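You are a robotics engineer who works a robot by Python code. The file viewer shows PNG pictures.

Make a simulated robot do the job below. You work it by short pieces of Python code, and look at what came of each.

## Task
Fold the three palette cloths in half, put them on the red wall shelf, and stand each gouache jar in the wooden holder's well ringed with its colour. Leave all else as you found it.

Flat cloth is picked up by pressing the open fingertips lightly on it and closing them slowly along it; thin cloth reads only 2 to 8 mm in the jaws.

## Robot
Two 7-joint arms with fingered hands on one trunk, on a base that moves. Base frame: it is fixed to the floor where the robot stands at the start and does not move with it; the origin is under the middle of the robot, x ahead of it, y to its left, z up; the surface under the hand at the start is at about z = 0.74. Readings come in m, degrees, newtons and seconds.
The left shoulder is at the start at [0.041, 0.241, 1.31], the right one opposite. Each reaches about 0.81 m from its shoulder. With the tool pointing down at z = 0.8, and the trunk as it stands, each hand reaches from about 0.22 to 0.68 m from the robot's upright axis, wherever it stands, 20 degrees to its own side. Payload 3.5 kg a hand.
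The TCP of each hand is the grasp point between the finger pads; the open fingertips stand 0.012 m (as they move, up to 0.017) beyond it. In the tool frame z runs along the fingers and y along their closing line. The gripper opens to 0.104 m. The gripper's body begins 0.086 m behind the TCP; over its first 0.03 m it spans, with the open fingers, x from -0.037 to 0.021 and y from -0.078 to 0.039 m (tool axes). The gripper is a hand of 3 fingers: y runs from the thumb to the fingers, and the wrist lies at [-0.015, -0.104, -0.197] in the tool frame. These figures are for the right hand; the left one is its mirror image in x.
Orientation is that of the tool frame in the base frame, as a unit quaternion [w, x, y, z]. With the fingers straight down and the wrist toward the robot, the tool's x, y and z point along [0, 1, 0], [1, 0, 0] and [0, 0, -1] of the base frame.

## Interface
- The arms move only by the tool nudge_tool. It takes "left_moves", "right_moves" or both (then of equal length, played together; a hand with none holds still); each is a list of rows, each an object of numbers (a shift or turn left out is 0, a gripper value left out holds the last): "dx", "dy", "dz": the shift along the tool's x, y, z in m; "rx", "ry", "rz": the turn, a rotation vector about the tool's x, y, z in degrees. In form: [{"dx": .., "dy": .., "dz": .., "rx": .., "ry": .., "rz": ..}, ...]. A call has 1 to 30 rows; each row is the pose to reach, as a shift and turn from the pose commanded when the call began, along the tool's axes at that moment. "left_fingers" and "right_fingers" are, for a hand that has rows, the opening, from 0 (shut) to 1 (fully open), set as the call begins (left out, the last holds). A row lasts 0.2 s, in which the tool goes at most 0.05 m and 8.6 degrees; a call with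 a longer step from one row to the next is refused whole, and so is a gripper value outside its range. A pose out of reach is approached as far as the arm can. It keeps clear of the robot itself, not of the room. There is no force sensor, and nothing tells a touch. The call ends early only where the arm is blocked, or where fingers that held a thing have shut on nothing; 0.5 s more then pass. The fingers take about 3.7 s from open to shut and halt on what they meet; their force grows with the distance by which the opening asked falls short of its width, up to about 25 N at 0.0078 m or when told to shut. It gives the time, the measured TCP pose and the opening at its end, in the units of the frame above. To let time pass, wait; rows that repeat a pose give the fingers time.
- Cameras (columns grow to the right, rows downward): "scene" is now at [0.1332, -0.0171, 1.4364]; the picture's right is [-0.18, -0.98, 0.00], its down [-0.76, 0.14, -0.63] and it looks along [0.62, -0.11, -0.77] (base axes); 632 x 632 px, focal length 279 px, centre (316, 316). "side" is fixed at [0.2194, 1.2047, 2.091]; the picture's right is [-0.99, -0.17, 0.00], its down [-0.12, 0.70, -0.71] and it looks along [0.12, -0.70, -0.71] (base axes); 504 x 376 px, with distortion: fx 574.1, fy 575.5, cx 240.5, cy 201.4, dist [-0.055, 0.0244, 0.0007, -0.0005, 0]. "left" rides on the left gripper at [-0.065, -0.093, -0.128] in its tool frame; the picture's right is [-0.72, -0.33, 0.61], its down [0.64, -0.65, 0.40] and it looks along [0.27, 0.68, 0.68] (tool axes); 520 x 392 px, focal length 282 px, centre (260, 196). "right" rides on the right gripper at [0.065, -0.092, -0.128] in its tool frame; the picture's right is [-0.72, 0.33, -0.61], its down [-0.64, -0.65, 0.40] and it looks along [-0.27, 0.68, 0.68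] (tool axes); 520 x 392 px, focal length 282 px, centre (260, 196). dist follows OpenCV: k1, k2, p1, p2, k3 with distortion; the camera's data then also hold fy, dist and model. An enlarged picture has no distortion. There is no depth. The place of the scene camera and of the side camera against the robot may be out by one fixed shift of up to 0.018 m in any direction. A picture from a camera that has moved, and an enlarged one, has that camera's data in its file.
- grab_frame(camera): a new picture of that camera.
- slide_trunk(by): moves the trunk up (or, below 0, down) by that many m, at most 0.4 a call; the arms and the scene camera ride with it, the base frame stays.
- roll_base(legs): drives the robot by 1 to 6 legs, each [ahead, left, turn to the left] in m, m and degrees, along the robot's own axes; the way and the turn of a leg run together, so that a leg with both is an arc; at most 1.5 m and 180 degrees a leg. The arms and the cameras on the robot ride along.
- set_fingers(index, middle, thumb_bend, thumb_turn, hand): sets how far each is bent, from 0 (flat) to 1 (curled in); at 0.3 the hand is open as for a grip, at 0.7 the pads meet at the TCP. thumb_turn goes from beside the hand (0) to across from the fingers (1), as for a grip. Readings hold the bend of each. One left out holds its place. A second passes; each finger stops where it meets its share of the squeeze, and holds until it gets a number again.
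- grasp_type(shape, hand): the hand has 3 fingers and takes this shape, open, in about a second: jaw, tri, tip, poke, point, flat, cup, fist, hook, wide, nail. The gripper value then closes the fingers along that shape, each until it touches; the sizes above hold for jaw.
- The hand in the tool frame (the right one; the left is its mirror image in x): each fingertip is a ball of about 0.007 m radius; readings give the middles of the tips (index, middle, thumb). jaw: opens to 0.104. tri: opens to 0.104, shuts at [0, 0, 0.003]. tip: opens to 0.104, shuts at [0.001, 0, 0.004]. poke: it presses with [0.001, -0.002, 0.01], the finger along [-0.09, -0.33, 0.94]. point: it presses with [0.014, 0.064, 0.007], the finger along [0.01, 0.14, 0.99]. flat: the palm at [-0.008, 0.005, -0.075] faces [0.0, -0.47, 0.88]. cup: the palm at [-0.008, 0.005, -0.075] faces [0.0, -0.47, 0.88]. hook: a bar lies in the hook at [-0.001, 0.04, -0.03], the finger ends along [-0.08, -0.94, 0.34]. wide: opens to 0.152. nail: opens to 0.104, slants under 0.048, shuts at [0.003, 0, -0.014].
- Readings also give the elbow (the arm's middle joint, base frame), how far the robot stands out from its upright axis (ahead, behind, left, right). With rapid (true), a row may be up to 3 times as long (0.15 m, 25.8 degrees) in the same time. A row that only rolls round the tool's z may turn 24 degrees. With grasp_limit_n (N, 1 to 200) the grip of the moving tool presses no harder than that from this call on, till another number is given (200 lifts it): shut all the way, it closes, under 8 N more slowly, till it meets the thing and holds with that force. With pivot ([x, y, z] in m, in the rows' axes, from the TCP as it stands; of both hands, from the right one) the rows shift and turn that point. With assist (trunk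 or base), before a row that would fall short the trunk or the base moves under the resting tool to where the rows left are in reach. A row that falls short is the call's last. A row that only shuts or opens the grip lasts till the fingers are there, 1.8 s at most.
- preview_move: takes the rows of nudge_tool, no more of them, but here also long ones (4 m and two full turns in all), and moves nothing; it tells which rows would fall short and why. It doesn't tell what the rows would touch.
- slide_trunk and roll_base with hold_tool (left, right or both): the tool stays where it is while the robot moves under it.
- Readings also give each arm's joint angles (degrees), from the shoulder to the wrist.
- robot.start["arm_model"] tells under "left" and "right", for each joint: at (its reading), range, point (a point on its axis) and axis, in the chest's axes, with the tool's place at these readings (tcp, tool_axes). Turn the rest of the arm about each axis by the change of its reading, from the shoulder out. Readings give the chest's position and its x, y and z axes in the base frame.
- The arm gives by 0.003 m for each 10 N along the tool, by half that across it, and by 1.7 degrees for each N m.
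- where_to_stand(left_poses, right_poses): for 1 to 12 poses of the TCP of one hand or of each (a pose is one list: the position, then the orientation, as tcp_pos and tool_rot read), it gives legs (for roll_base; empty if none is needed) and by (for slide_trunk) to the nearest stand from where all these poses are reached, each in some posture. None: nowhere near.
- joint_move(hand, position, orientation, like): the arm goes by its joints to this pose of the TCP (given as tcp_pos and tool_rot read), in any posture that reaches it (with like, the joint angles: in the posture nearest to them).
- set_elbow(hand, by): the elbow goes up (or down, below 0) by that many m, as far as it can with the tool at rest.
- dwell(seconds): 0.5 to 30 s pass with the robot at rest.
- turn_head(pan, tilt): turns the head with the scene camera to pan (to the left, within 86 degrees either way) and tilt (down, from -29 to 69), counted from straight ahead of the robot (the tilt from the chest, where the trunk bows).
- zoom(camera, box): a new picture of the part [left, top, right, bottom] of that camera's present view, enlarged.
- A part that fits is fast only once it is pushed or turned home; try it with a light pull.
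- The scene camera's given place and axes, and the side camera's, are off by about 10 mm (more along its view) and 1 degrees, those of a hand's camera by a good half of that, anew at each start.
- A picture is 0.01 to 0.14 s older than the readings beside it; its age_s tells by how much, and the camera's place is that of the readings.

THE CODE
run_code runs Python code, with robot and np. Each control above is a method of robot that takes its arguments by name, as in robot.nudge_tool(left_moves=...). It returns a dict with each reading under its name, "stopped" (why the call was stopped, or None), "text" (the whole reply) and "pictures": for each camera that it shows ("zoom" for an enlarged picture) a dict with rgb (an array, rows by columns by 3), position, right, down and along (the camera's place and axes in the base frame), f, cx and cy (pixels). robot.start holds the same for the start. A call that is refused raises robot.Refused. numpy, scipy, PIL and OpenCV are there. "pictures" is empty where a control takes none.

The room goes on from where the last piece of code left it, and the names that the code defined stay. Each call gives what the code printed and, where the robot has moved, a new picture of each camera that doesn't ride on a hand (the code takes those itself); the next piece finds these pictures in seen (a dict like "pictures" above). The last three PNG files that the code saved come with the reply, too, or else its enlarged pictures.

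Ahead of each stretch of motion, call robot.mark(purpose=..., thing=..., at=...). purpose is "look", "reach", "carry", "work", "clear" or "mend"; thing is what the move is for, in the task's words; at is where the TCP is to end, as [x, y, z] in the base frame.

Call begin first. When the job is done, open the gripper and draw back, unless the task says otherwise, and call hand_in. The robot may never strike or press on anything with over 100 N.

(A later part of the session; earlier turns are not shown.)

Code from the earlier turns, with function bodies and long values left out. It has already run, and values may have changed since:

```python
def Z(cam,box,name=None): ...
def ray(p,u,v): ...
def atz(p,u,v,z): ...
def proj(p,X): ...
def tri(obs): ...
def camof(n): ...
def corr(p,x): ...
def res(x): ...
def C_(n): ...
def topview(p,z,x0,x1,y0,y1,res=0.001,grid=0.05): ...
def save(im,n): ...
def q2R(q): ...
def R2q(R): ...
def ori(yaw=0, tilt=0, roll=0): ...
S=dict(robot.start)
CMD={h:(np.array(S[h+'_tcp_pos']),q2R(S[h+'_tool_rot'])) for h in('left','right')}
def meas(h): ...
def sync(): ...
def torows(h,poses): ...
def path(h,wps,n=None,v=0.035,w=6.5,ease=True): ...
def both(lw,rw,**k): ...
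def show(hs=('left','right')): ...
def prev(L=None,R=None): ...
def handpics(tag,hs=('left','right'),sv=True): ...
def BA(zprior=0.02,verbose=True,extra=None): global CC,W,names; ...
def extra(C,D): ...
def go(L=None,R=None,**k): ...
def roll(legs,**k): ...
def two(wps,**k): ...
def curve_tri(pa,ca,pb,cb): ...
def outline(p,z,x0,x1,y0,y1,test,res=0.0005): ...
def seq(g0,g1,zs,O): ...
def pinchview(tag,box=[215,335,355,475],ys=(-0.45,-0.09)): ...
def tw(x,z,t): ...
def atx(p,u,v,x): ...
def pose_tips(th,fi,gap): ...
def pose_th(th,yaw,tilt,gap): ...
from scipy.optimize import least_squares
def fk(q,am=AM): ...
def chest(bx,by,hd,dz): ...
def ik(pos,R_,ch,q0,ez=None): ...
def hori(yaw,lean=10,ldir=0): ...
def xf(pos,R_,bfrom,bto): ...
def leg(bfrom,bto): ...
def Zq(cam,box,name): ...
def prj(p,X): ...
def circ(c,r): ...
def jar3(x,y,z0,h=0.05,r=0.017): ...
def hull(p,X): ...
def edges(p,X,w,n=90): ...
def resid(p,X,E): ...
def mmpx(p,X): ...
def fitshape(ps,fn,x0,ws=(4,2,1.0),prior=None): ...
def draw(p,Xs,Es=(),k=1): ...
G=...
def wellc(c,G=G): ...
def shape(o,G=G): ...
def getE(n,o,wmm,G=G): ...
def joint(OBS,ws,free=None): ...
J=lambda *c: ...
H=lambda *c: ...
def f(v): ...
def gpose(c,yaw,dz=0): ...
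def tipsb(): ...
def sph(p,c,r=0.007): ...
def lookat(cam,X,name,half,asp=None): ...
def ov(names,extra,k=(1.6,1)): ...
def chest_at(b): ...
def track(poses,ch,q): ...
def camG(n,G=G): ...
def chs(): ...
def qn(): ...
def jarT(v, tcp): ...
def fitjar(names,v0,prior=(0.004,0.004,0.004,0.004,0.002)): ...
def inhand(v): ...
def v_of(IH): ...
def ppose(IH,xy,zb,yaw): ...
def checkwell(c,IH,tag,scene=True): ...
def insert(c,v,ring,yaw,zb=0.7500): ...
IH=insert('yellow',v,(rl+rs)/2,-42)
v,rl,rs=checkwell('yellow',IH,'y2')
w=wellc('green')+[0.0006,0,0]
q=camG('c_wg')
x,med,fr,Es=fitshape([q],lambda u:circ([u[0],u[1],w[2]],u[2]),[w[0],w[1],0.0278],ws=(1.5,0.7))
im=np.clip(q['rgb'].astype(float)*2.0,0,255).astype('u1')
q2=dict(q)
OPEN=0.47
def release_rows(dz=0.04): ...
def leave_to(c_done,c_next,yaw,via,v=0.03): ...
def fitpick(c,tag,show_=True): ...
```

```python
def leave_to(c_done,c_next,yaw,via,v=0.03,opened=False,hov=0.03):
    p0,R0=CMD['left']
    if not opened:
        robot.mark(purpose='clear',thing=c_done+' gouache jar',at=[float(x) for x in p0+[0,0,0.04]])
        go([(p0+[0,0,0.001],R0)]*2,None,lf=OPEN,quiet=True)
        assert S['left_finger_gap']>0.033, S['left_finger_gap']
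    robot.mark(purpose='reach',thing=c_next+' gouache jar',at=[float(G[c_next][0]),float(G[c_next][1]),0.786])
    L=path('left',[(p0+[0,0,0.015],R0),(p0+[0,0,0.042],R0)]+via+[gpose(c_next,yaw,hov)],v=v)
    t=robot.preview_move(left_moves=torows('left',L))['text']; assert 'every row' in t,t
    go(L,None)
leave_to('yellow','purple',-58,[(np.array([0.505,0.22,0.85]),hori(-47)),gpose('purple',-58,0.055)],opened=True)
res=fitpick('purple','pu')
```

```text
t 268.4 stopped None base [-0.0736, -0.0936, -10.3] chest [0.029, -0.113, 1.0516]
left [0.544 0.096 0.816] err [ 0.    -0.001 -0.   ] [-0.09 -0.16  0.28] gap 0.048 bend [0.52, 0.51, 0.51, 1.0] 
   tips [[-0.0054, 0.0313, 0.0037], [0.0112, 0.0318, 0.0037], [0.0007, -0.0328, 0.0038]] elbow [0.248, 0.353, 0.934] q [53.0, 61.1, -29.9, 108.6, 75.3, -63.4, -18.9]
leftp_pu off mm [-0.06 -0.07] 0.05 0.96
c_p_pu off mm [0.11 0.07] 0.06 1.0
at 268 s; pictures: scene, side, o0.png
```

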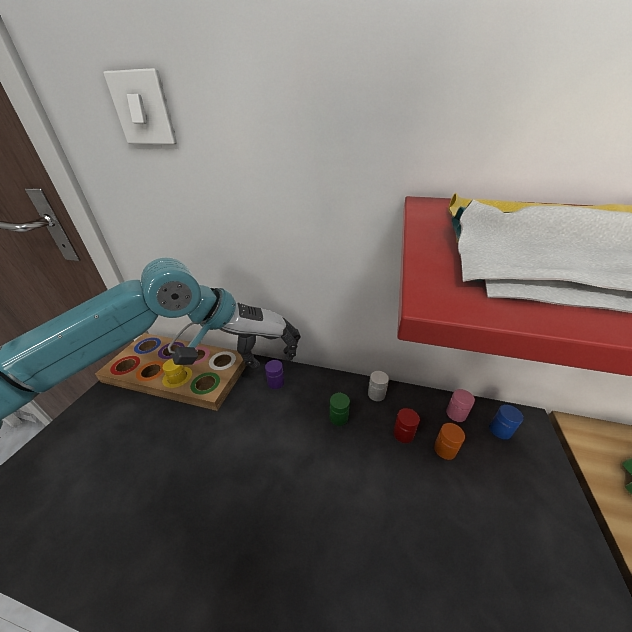

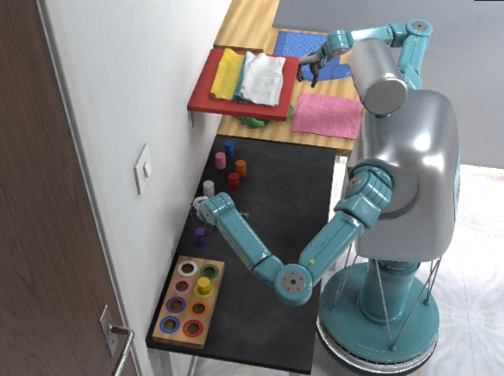

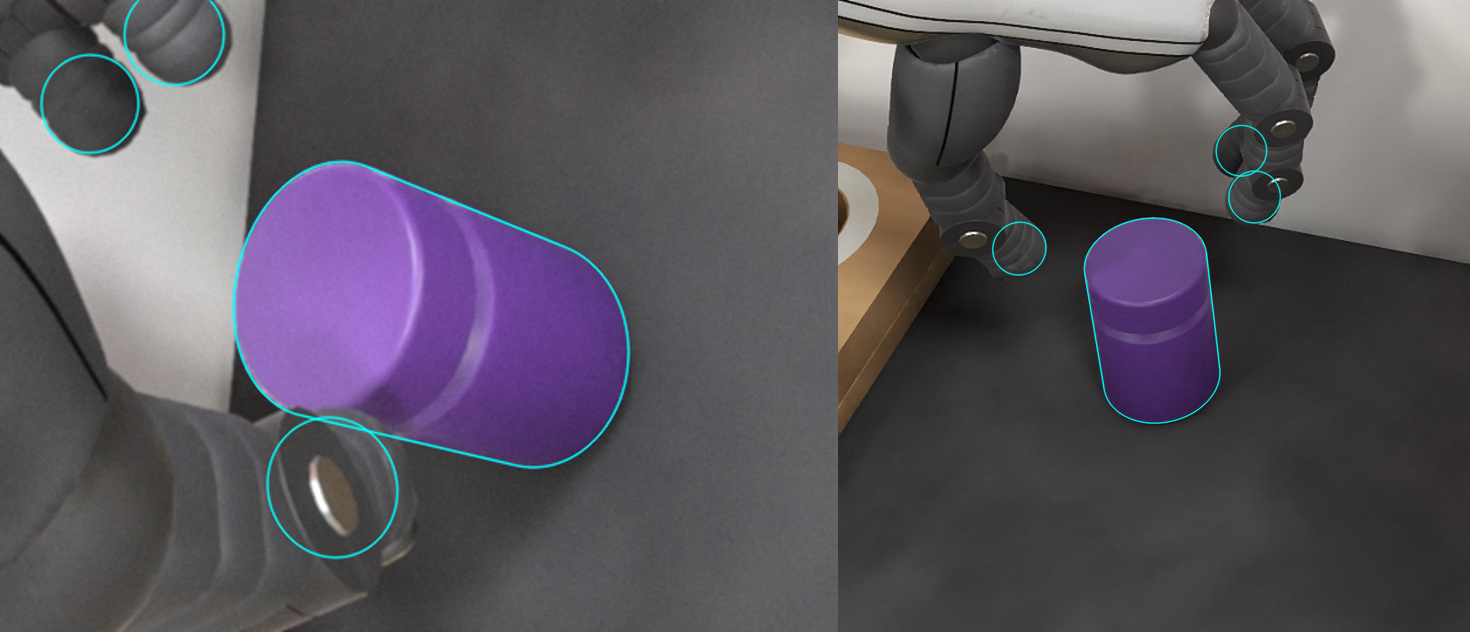

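```python
def refit_holder(tag,cs):
    n='c_h_'+tag; Zq('scene',[90,290,270,470],n); old=G['hold'].copy()
    ps=camG(n); x=old[:3].copy()
    for wmm in (2,1,0.7):
        g=dict(G); g['hold']=np.r_[x,old[3:]]; D=[(c,)+getE(n,('H',c),wmm,g) for c in cs]
        def f(u):
            g['hold']=np.r_[u,old[3:]]; return np.concatenate([resid(ps,shape(('H',c),g),E)*k for c,E,k in D if len(E)])
        x=least_squares(f,x,loss='cauchy',f_scale=0.2,x_scale=1e-3).x
    G['hold']=np.r_[x,old[3:]]; print('holder moved mm/deg',np.round((x-old[:3])*[1000,1000,57.3],2))
def grip(c,yaw,tag):
    qa=qn(); go(path('left',[gpose(c,yaw)],n=4),None,quiet=True); print('dq',np.round(qn()-qa),'err',np.round(meas('left')[0]-CMD['left'][0],4))
    assert np.abs(meas('left')[0]-CMD['left'][0]).max()<0.0015
    lookat('left',[*G[c],0.775],'leftq_'+tag,90)
    x,med,fr,Es=fitshape([camG('leftq_'+tag)],lambda u:jar3(u[0],u[1],*G['jar']),G[c],ws=(3,1.5,0.8),prior=(0.004,0.004)); print('pre-close off',np.round((x-G[c])*1000,2),fr)
    assert np.abs(x-G[c]).max()<0.002 and fr>0.6
    go([gpose(c,yaw)]*5,None,lf=0.0,grasp_limit_n=8,quiet=True); print('gap',S['left_finger_gap'],S['left_fingertips'])
    assert 0.02<S['left_finger_gap']<0.034
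    lookat('left',[*G[c],0.775],'leftg_'+tag,90); lookat('scene',[*G[c],0.775],'c_g_'+tag,45)
    v0=np.array([*G[c],*G[c],0]); v,med,fr=fitjar(['leftg_'+tag,'c_g_'+tag],v0); print('in hand mm',np.round((v-v0)*1000,2),round(med,2),round(fr,2))
    save(ov(['leftg_'+tag,'c_g_'+tag],[jarT(v,None)]),'o0')
    assert np.abs(v-v0).max()<0.005 and fr>0.6
    return inhand(v)
def carry(c,IH,yaw,via,v=0.028):
    w=wellc(c); robot.mark(purpose='carry',thing=c+' gouache jar',at=[float(w[0]),float(w[1]),0.795])
    L=path('left',via+[ppose(IH,w[:2]+[-0.004,-0.008],0.813,yaw),ppose(IH,w,0.795,yaw),ppose(IH,w,0.778,yaw)],v=v)
    t=robot.preview_move(left_moves=torows('left',L))['text']; assert 'every row' in t,t
    go(L,None)
refit_holder('1',['green','white','pink','blue','red','orange'])
IH=grip('purple',-58,'pu')
p0,R0=CMD['left']
carry('purple',IH,-58,[(p0+[-0.002,0,0.025],R0),(p0+[-0.018,0.04,0.072],R0),ppose(IH,[0.535,0.27],0.82,-58)])
v,rl,rs=checkwell('purple',IH,'pu1')
```

```text
holder moved mm/deg [ 1.49  0.38 -0.13]
dq [-4. -1. -1. -1. -2.  4. -2.] err [-0. -0.  0.]
pre-close off [-0.03 -0.04] 0.9166666666666666
gap 0.0226 [[-0.0056, 0.0166, 0.0035], [0.0125, 0.018, 0.0042], [-0.0001, -0.0216, 0.0025]]
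in hand mm [-2.09  2.23 -2.26  1.77  0.7 ] 0.13 0.86
t 275.6 stopped None base [-0.0736, -0.0936, -10.3] chest [0.029, -0.113, 1.0516]
left [0.56  0.347 0.821] err [-0.  0.  0.] [ 0.01 -0.01  0.1 ] gap 0.0224 bend [0.62, 0.62, 0.6, 1.0] 
   tips [[-0.0056, 0.0166, 0.0035], [0.0112, 0.0178, 0.0039], [-0.0003, -0.0228, 0.0037]] elbow [0.209, 0.391, 0.977] q [44.8, 73.4, -14.8, 70.0, 105.8, -72.4, -69.1]
leftw_pu1 ring off mm [-0.22 -0.33] 0.05 1.0
c_w_pu1 ring off mm [-0.22 -0.2 ] 0.03 1.0
jar vs expected mm [ 0.07  0.53  0.59 -0.71 -0.57] 0.11 0.9
top-well [-0.06  0.61] bottom-well [ 0.46 -0.63] bottom z 0.7776
at 276 s; pictures: scene, side, o0.png, o1.png
```

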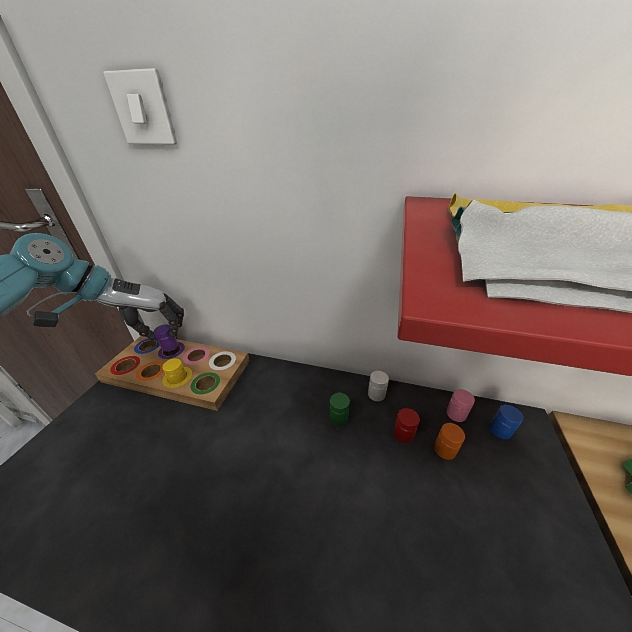

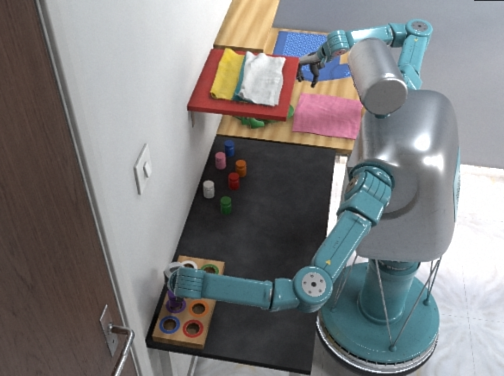

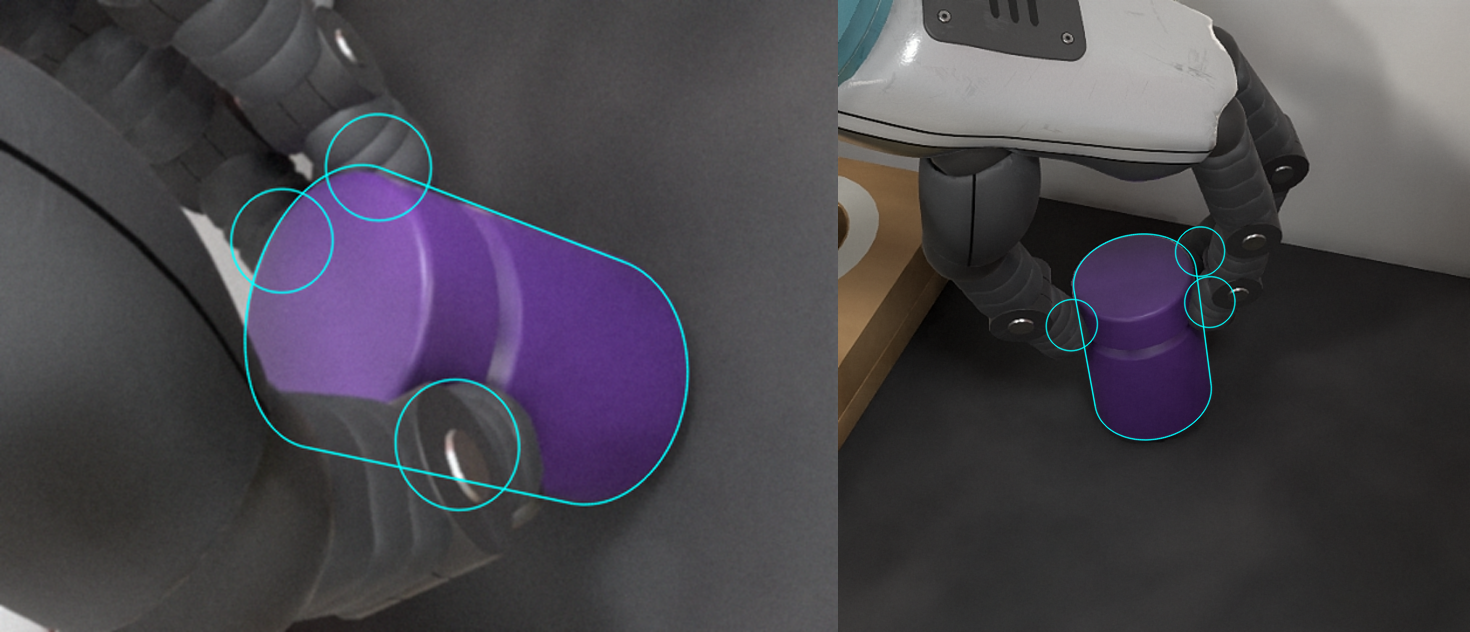

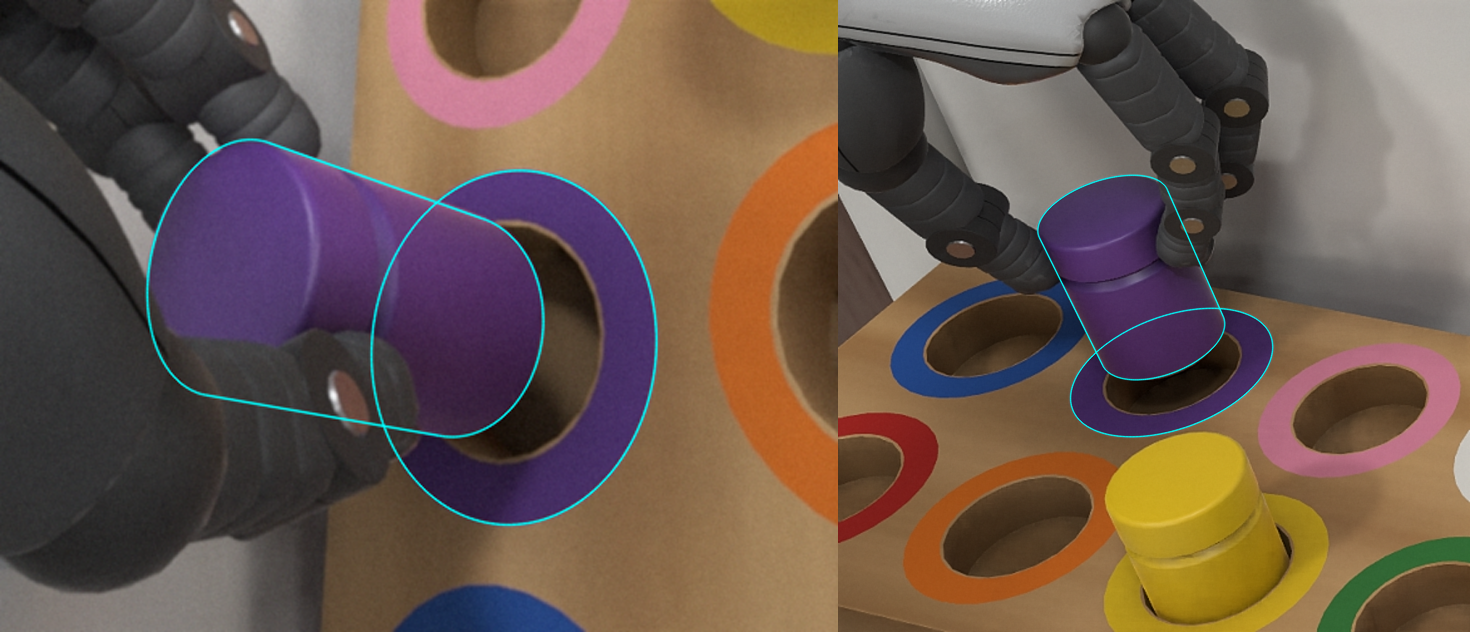

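```python
def finish(c,v,ring,yaw,tag):
    assert np.abs(v[2:4]-ring).max()<0.004
    IH2=insert(c,v,ring,yaw,zb=0.7518)
    ez=meas('left')[0][2]-CMD['left'][0][2]
    v2,rl2,rs2=checkwell(c,IH2,tag)
    ztop=G['jar'][0]+v2[4]
    print('z err',round(ez,4),'seat',round(ztop,4))
    assert ez<0.003 and ztop<0.7555
finish('purple',v,(rl+rs)/2,-58,'pu2')
leave_to('purple','green',-55,[(np.array([0.535,0.27,0.85]),hori(-58)),(np.array([0.51,0.08,0.85]),hori(-56)),gpose('green',-55,0.05)],v=0.034)
res=fitpick('green','gr')
```

```text
t 277.8 stopped None base [-0.0736, -0.0936, -10.3] chest [0.0289, -0.1131, 1.0516]
left [0.56  0.346 0.796] err [-0.    -0.     0.001] [-0.09 -0.36  0.07] gap 0.0224 bend [0.62, 0.62, 0.6, 1.0] 
   tips [[-0.0056, 0.0166, 0.0035], [0.0112, 0.0178, 0.0039], [-0.0013, -0.022, 0.0034]] elbow [0.208, 0.389, 0.969] q [42.3, 72.3, -15.1, 70.1, 104.7, -69.7, -70.3]
dq [-2. -1. -0.  0. -1.  3. -1.]
leftw_pu2 ring off mm [-0.02 -0.34] 0.05 0.98
c_w_pu2 ring off mm [-0.23 -0.15] 0.03 0.98
jar vs expected mm [-0.07  0.2  -0.24  0.11  0.15] 0.11 0.86
top-well [-0.2  -0.32] bottom-well [-0.08 -0.49] bottom z 0.7529
z err 0.001 seat 0.7529
t 283.3 stopped None base [-0.0736, -0.0936, -10.3] chest [0.0286, -0.1129, 1.0525]
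left [ 0.495 -0.044  0.816] err [0.    0.001 0.   ] [0.12 0.06 0.06] gap 0.0468 bend [0.51, 0.51, 0.52, 1.0] 
   tips [[-0.0052, 0.0306, 0.0045], [0.0108, 0.0322, 0.005], [0.0001, -0.0328, 0.0034]] elbow [0.296, 0.278, 0.891] q [59.3, 43.0, -41.0, 121.4, 50.6, -75.5, 9.0]
leftp_gr off mm [ 0.11 -0.01] 0.04 0.98
c_p_gr off mm [0.03 0.07] 0.05 1.0
at 283 s; pictures: scene, side, o1.png, o0.png
```

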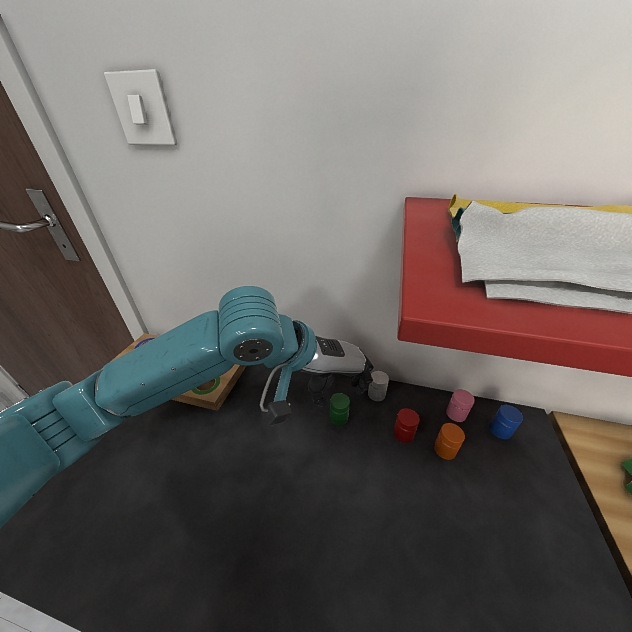

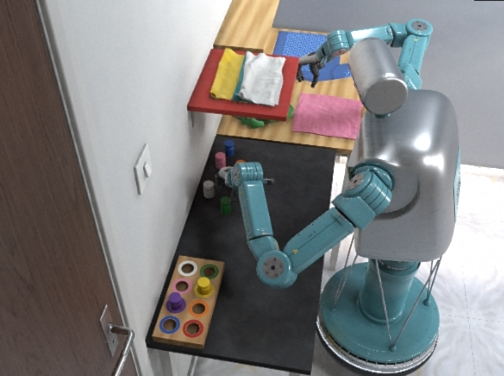

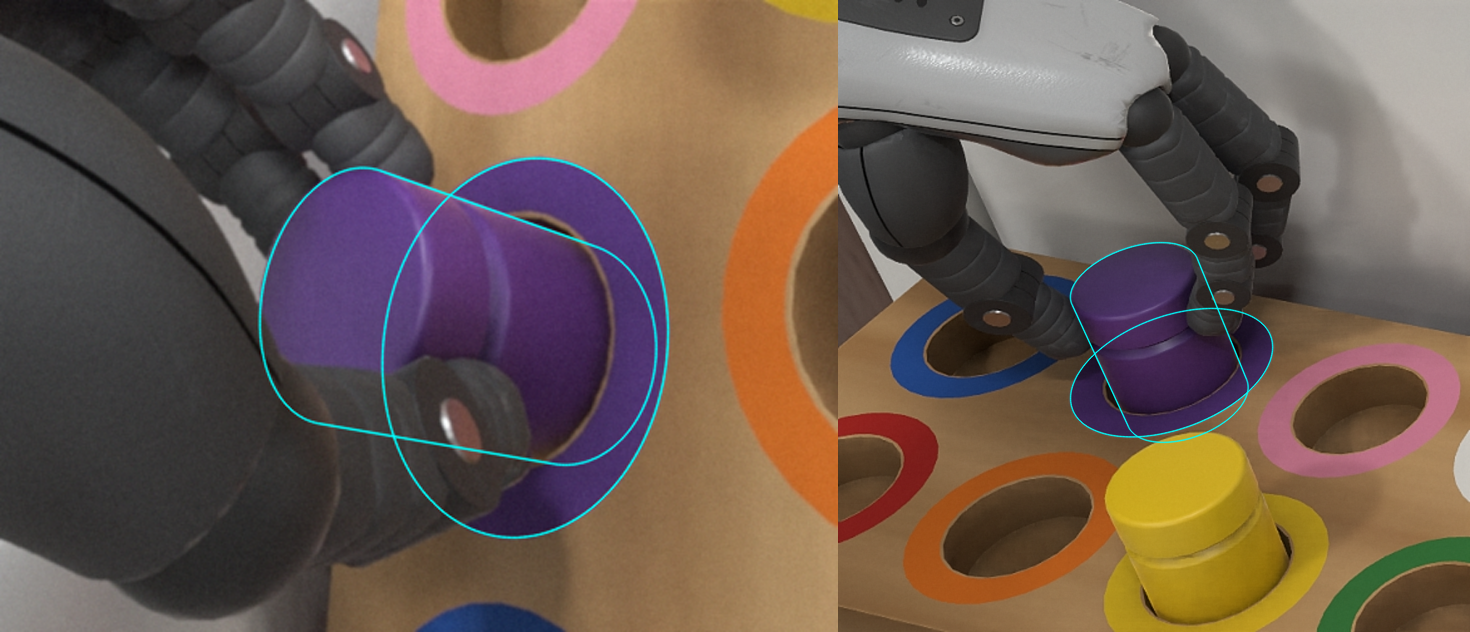

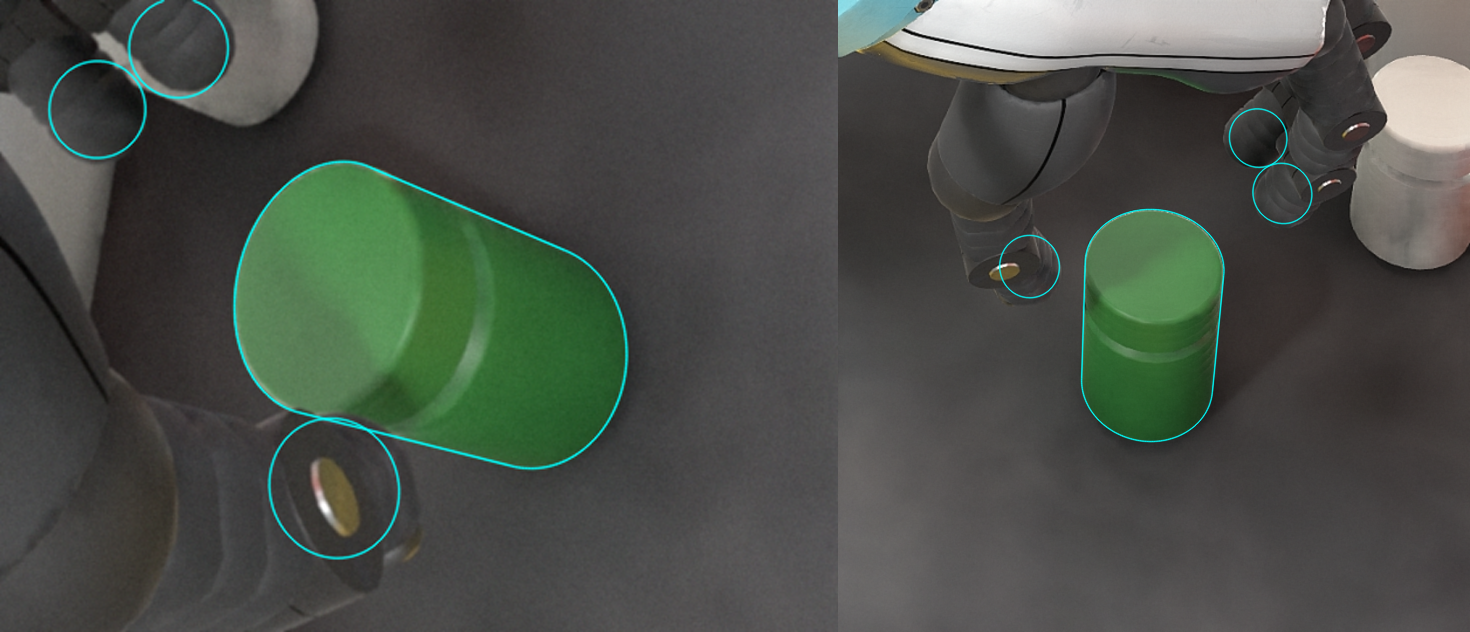

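```python
OPEN=0.42
IH=grip('green',-55,'gr')
p0,R0=CMD['left']
carry('green',IH,-45,[(p0+[0,0,0.022],R0),(p0+[-0.004,0.05,0.06],R0),ppose(IH,[0.49,0.14],0.812,-48)],v=0.03)
v,rl,rs=checkwell('green',IH,'gr1')
```

```text
dq [-4.  0. -1. -1. -3.  4. -1.] err [0. 0. 0.]
pre-close off [ 0.01 -0.08] 0.9647058823529412
gap 0.0232 [[-0.0076, 0.0183, 0.0037], [0.0109, 0.0205, 0.0038], [-0.0001, -0.0212, 0.0031]]
in hand mm [-1.26  2.53 -1.24  1.94  0.74] 0.07 0.94
t 290.2 stopped None base [-0.0736, -0.0936, -10.3] chest [0.0289, -0.113, 1.052]
left [0.494 0.22  0.821] err [ 0.001 -0.     0.   ] [ 0.18  0.2  -0.19] gap 0.0236 bend [0.62, 0.6, 0.61, 1.0] 
   tips [[-0.0076, 0.0183, 0.0037], [0.0104, 0.0206, 0.0026], [-0.0001, -0.0212, 0.0031]] elbow [0.158, 0.413, 1.084] q [33.3, 98.9, -30.7, 115.6, 96.9, -31.7, -19.6]
leftw_gr1 ring off mm [ 0.12 -0.3 ] 0.03 1.0
c_w_gr1 ring off mm [-0.06 -0.01] 0.03 1.0
jar vs expected mm [-0.05  0.22  1.15  0.89  0.2 ] 0.1 0.94
top-well [ 0.61 -0.02] bottom-well [1.63 0.81] bottom z 0.7783
at 290 s; pictures: scene, side, o0.png, o1.png
```

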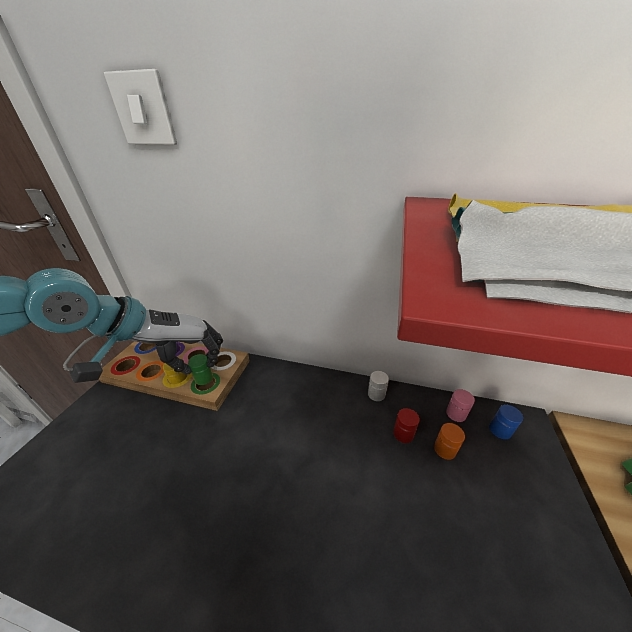

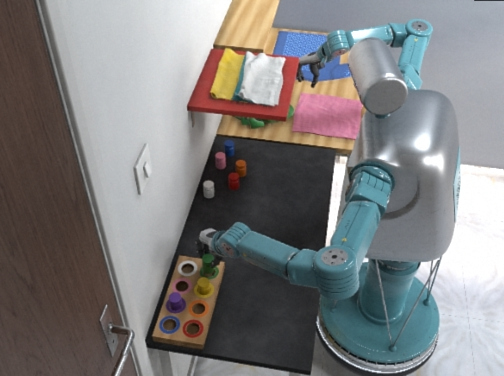

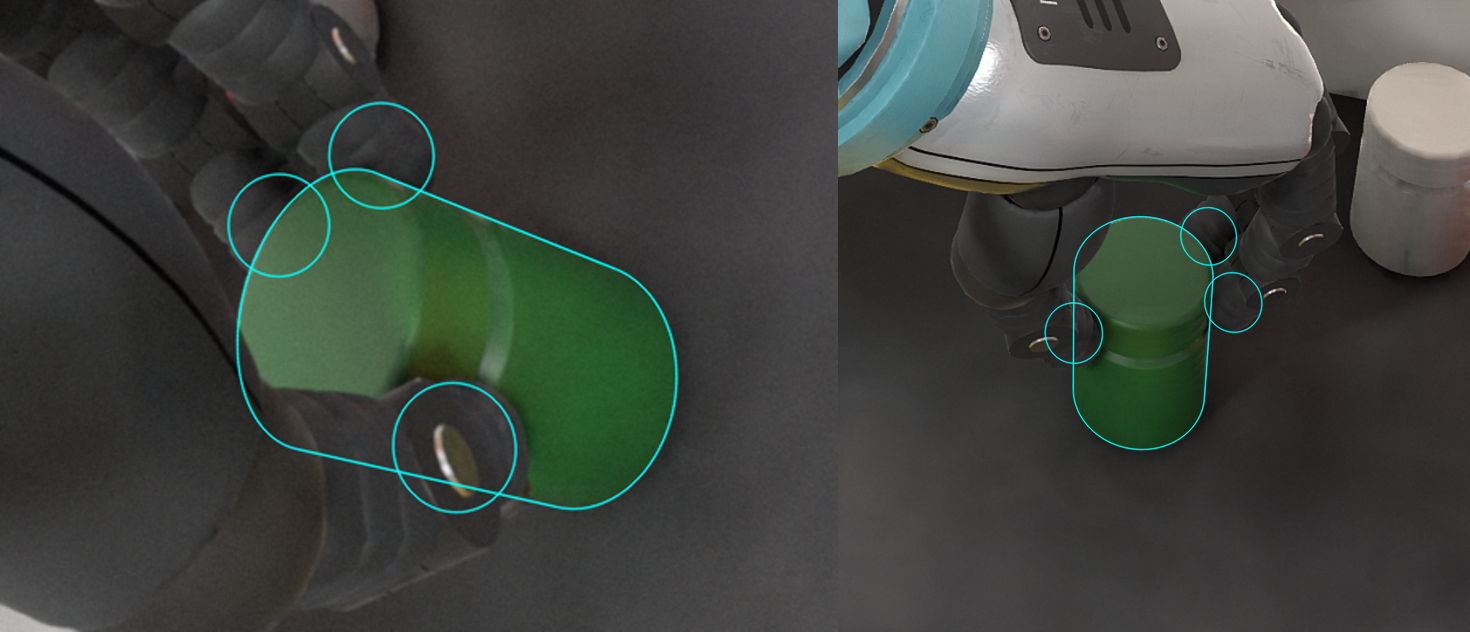

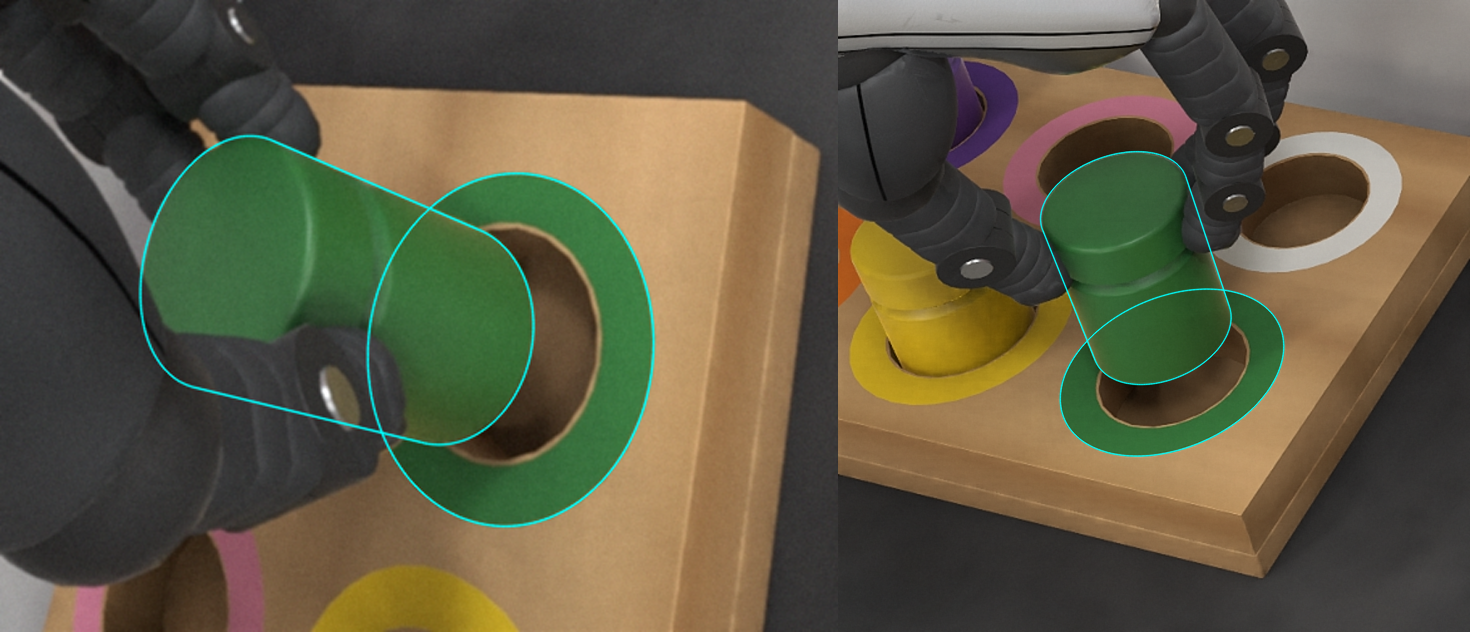

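```python
finish('green',v,(rl+rs)/2,-45,'gr2')
OFF=np.array([0.0027,-0.0015,0.004])
leave_to('green','white',-62,[(np.array([0.505,0.14,0.845]),hori(-50)),(np.array([0.54,-0.04,0.84]),hori(-59))],v=0.034)
res=fitpick('white','wh')
```

```text
t 291.9 stopped None base [-0.0736, -0.0936, -10.3] chest [0.0287, -0.113, 1.052]
left [0.494 0.22  0.796] err [0.001 0.    0.002] [ 0.2  -0.28  0.1 ] gap 0.0238 bend [0.62, 0.6, 0.61, 1.0] 
   tips [[-0.0076, 0.0183, 0.0037], [0.0104, 0.0206, 0.0026], [-0.0007, -0.0212, 0.0029]] elbow [0.162, 0.414, 1.07] q [31.7, 96.4, -32.4, 114.1, 95.2, -29.6, -19.9]
dq [-2. -2. -2. -2. -2.  2. -0.]
leftw_gr2 ring off mm [ 0.12 -0.21] 0.03 0.98
c_w_gr2 ring off mm [-0.12  0.05] 0.05 0.98
jar vs expected mm [-0.5  -0.82  0.69  0.68 -0.41] 0.16 0.82
top-well [-0.25 -0.73] bottom-well [1.34 0.8 ] bottom z 0.7529
z err 0.0015 seat 0.7529
Traceback (most recent call last):
  File "code133", line 3, in <module>
    leave_to('green','white',-62,[(np.array([0.505,0.14,0.845]),hori(-50)),(np.array([0.54,-0.04,0.84]),hori(-59))],v=0.034)
    ~~~~~~~~^^^^^^^^^^^^^^^^^^^^^^^^^^^^^^^^^^^^^^^^^^^^^^^^^^^^^^^^^^^^^^^^^^^^^^^^^^^^^^^^^^^^^^^^^^^^^^^^^^^^^^^^^^^^^^^^
  File "code129", line 6, in leave_to
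    assert S['left_finger_gap']>0.033, S['left_finger_gap']
           ^^^^^^^^^^^^^^^^^^^^^^^^^^
AssertionError: 0.0308
at 293 s; pictures: scene, side, o1.png
```

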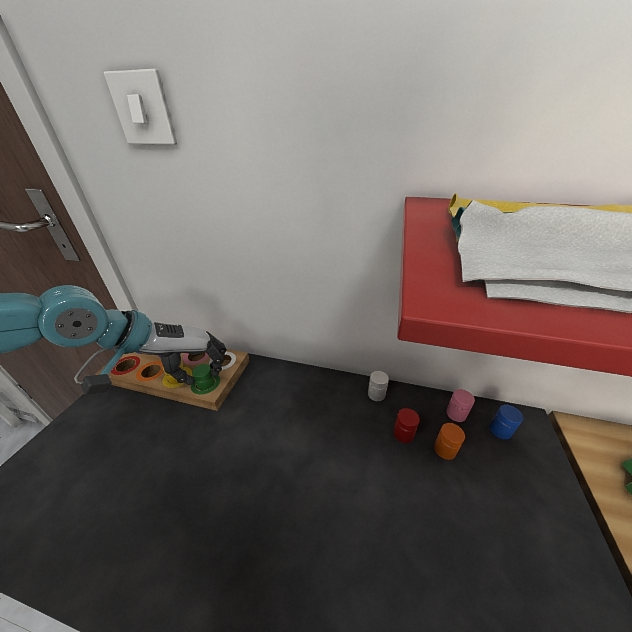

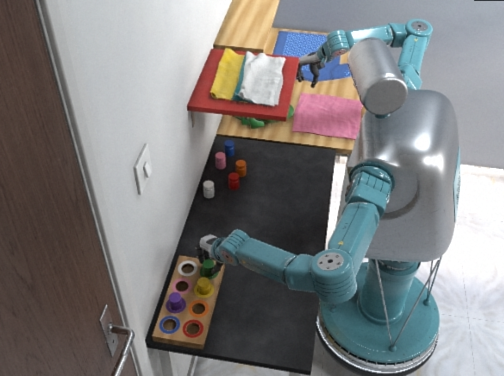

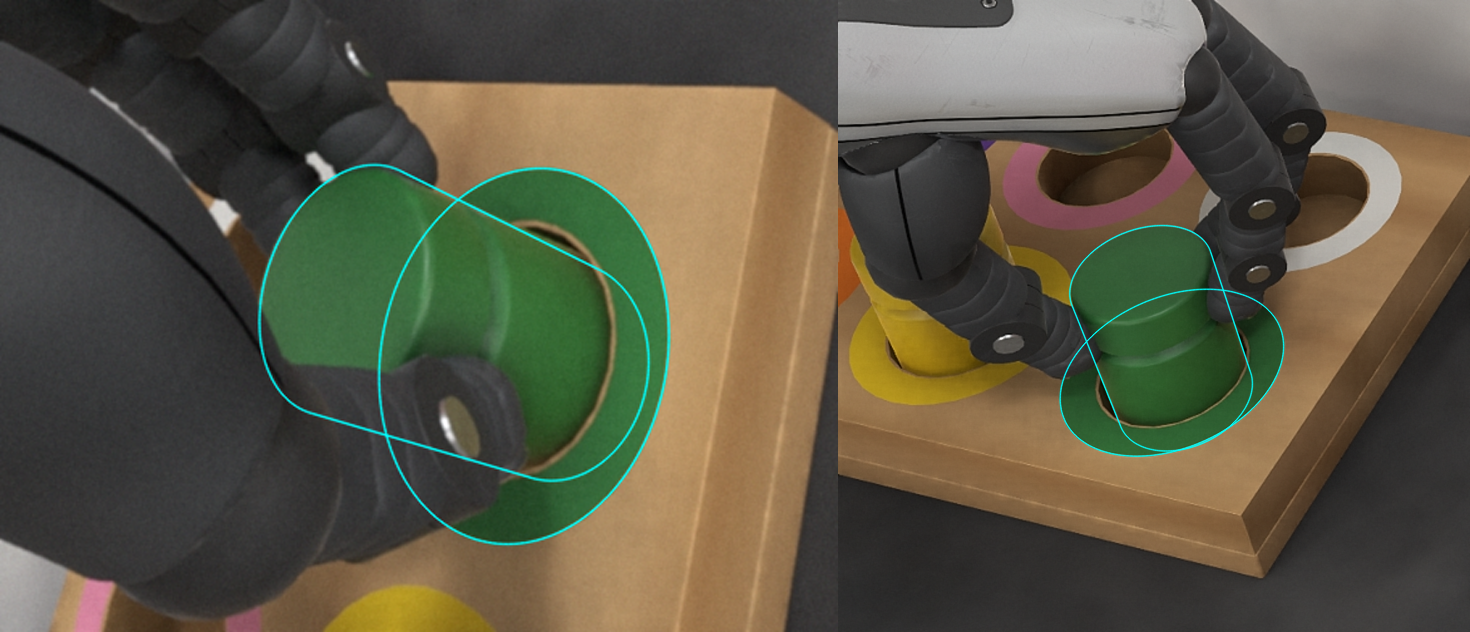

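```python
t=robot.preview_move(left_moves=[{'dz':0.0}])['text']; print(t)
import re
tp=np.array(eval(re.search(r'\(base frame\): (\[\[.*\]\])',t).group(1))); d=np.linalg.norm((tp[0]+tp[1])/2-tp[2]); print(d)
def leave_to(c_done,c_next,yaw,via,v=0.03,opened=False,hov=0.03):
    p0,R0=CMD['left']
    if not opened:
        robot.mark(purpose='clear',thing=c_done+' gouache jar',at=[float(x) for x in p0+[0,0,0.04]])
        go([(p0+[0,0,0.001],R0)]*3,None,lf=OPEN,quiet=True); print('opened to',S['left_finger_gap'])
        assert S['left_finger_gap']>0.031, S['left_finger_gap']
    robot.mark(purpose='reach',thing=c_next+' gouache jar',at=[float(G[c_next][0]),float(G[c_next][1]),0.786])
    L=path('left',[(p0+[0,0,0.015],R0),(p0+[0,0,0.042],R0)]+via+[gpose(c_next,yaw,hov)],v=v)
    t=robot.preview_move(left_moves=torows('left',L))['text']; assert 'every row' in t,t
    go(L,None)
assert d>0.05
leave_to('green','white',-62,[(np.array([0.505,0.14,0.845]),hori(-50)),(np.array([0.54,-0.04,0.84]),hori(-59))],v=0.034,opened=True)
res=fitpick('white','wh')
```

```text
every row is in reach
left fingertips at the last pose, as now bent (base frame): [[0.509, 0.194, 0.793], [0.522, 0.207, 0.795], [0.473, 0.24, 0.79]]
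0.05815926409438144
t 296.4 stopped None base [-0.0736, -0.0936, -10.3] chest [0.0289, -0.1131, 1.052]
left [ 0.565 -0.109  0.817] err [ 0.    -0.001  0.001] [-0.09 -0.07 -0.02] gap 0.0436 bend [0.54, 0.53, 0.54, 1.0] 
   tips [[-0.0059, 0.028, 0.003], [0.0115, 0.0286, 0.0032], [-0.0008, -0.0294, 0.0034]] elbow [0.343, 0.201, 0.9] q [70.3, 28.2, -45.9, 97.2, 53.3, -72.8, -5.9]
leftp_wh off mm [ 0.91 -0.98] 0.06 1.0
c_p_wh off mm [ 0.12 -0.06] 0.06 0.99
at 296 s; pictures: scene, side, o0.png
```

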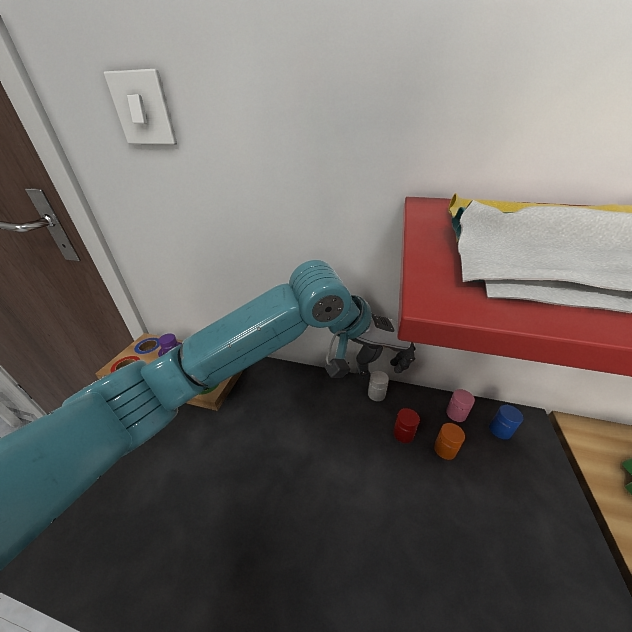

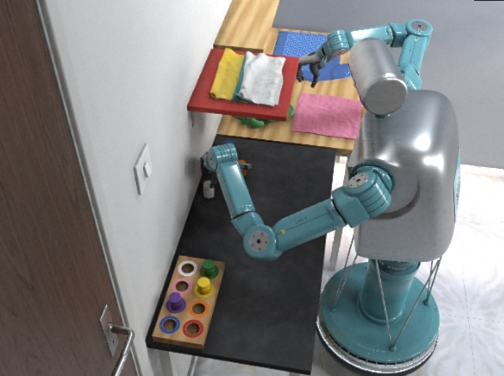

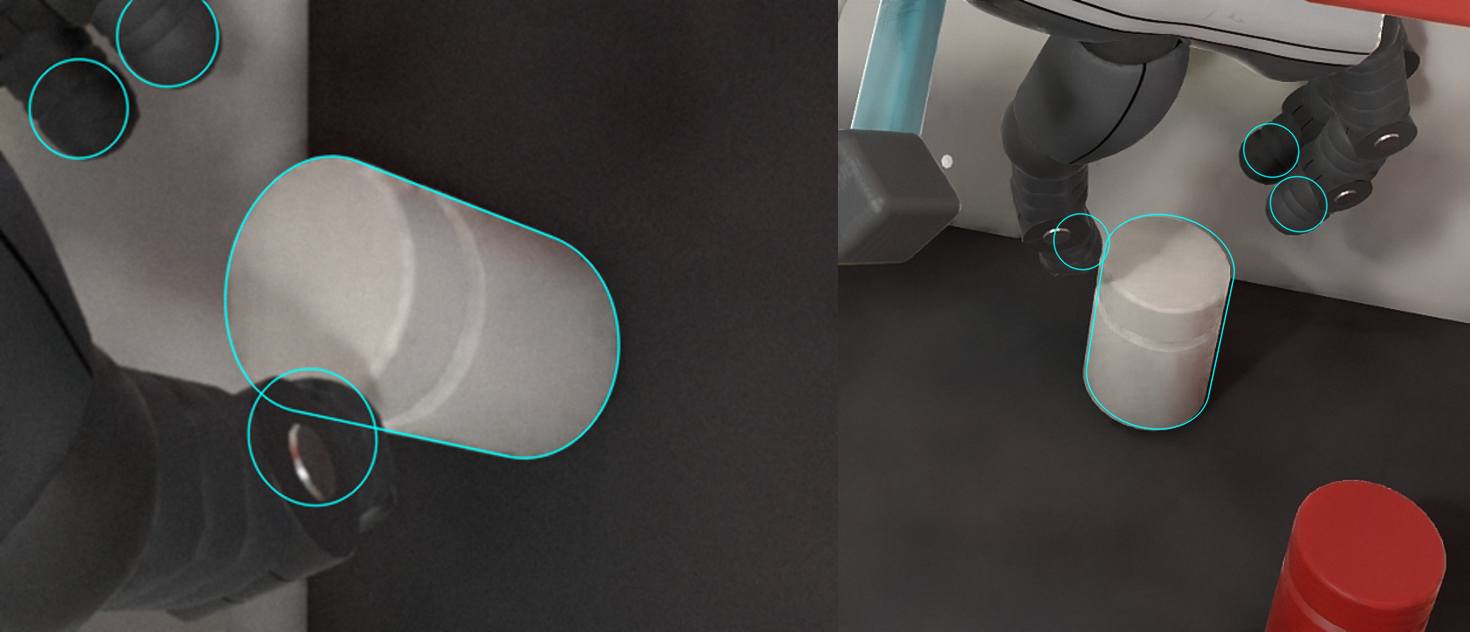

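```python
res=fitpick('white','wh')
G['white']=0.5*(res[0][0]+res[1][0])
IH=grip('white',-62,'wh')
p0,R0=CMD['left']
carry('white',IH,-56,[(p0+[-0.003,0.002,0.018],R0),(p0+[-0.018,0.08,0.05],R0),ppose(IH,[0.547,0.14],0.81,-58)],v=0.03)
v,rl,rs=checkwell('white',IH,'wh1')
```

```text
leftp_wh off mm [ 0.91 -0.98] 0.07 0.99
c_p_wh off mm [ 0.12 -0.06] 0.06 0.99
dq [-3.  0. -1. -1. -2.  4. -1.] err [ 0. -0.  0.]
pre-close off [0.14 0.37] 0.9552238805970149
gap 0.0248 [[-0.0062, 0.0169, 0.0044], [0.0108, 0.0191, 0.0038], [-0.0006, -0.0217, 0.0032]]
in hand mm [-0.47  0.94  0.38  0.73 -0.09] 0.16 0.76
t 303.8 stopped None base [-0.0736, -0.0936, -10.3] chest [0.0285, -0.1129, 1.0529]
left [0.558 0.219 0.822] err [0.    0.001 0.   ] [-0.02 -0.03  0.05] gap 0.0244 bend [0.63, 0.61, 0.59, 1.0] 
   tips [[-0.0062, 0.0169, 0.0044], [0.0108, 0.0191, 0.0038], [0.0002, -0.0229, 0.0035]] elbow [0.215, 0.384, 0.965] q [45.4, 70.8, -20.2, 94.4, 92.6, -63.3, -40.3]
leftw_wh1 ring off mm [-0.19 -0.09] 0.12 0.99
c_w_wh1 ring off mm [-0.14 -0.01] 0.06 1.0
jar vs expected mm [ 0.73  0.81 -0.17 -0.38  0.04] 0.07 0.94
top-well [0.85 1.42] bottom-well [-0.03  0.22] bottom z 0.7782
at 304 s; pictures: scene, side, o0.png, o1.png
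```

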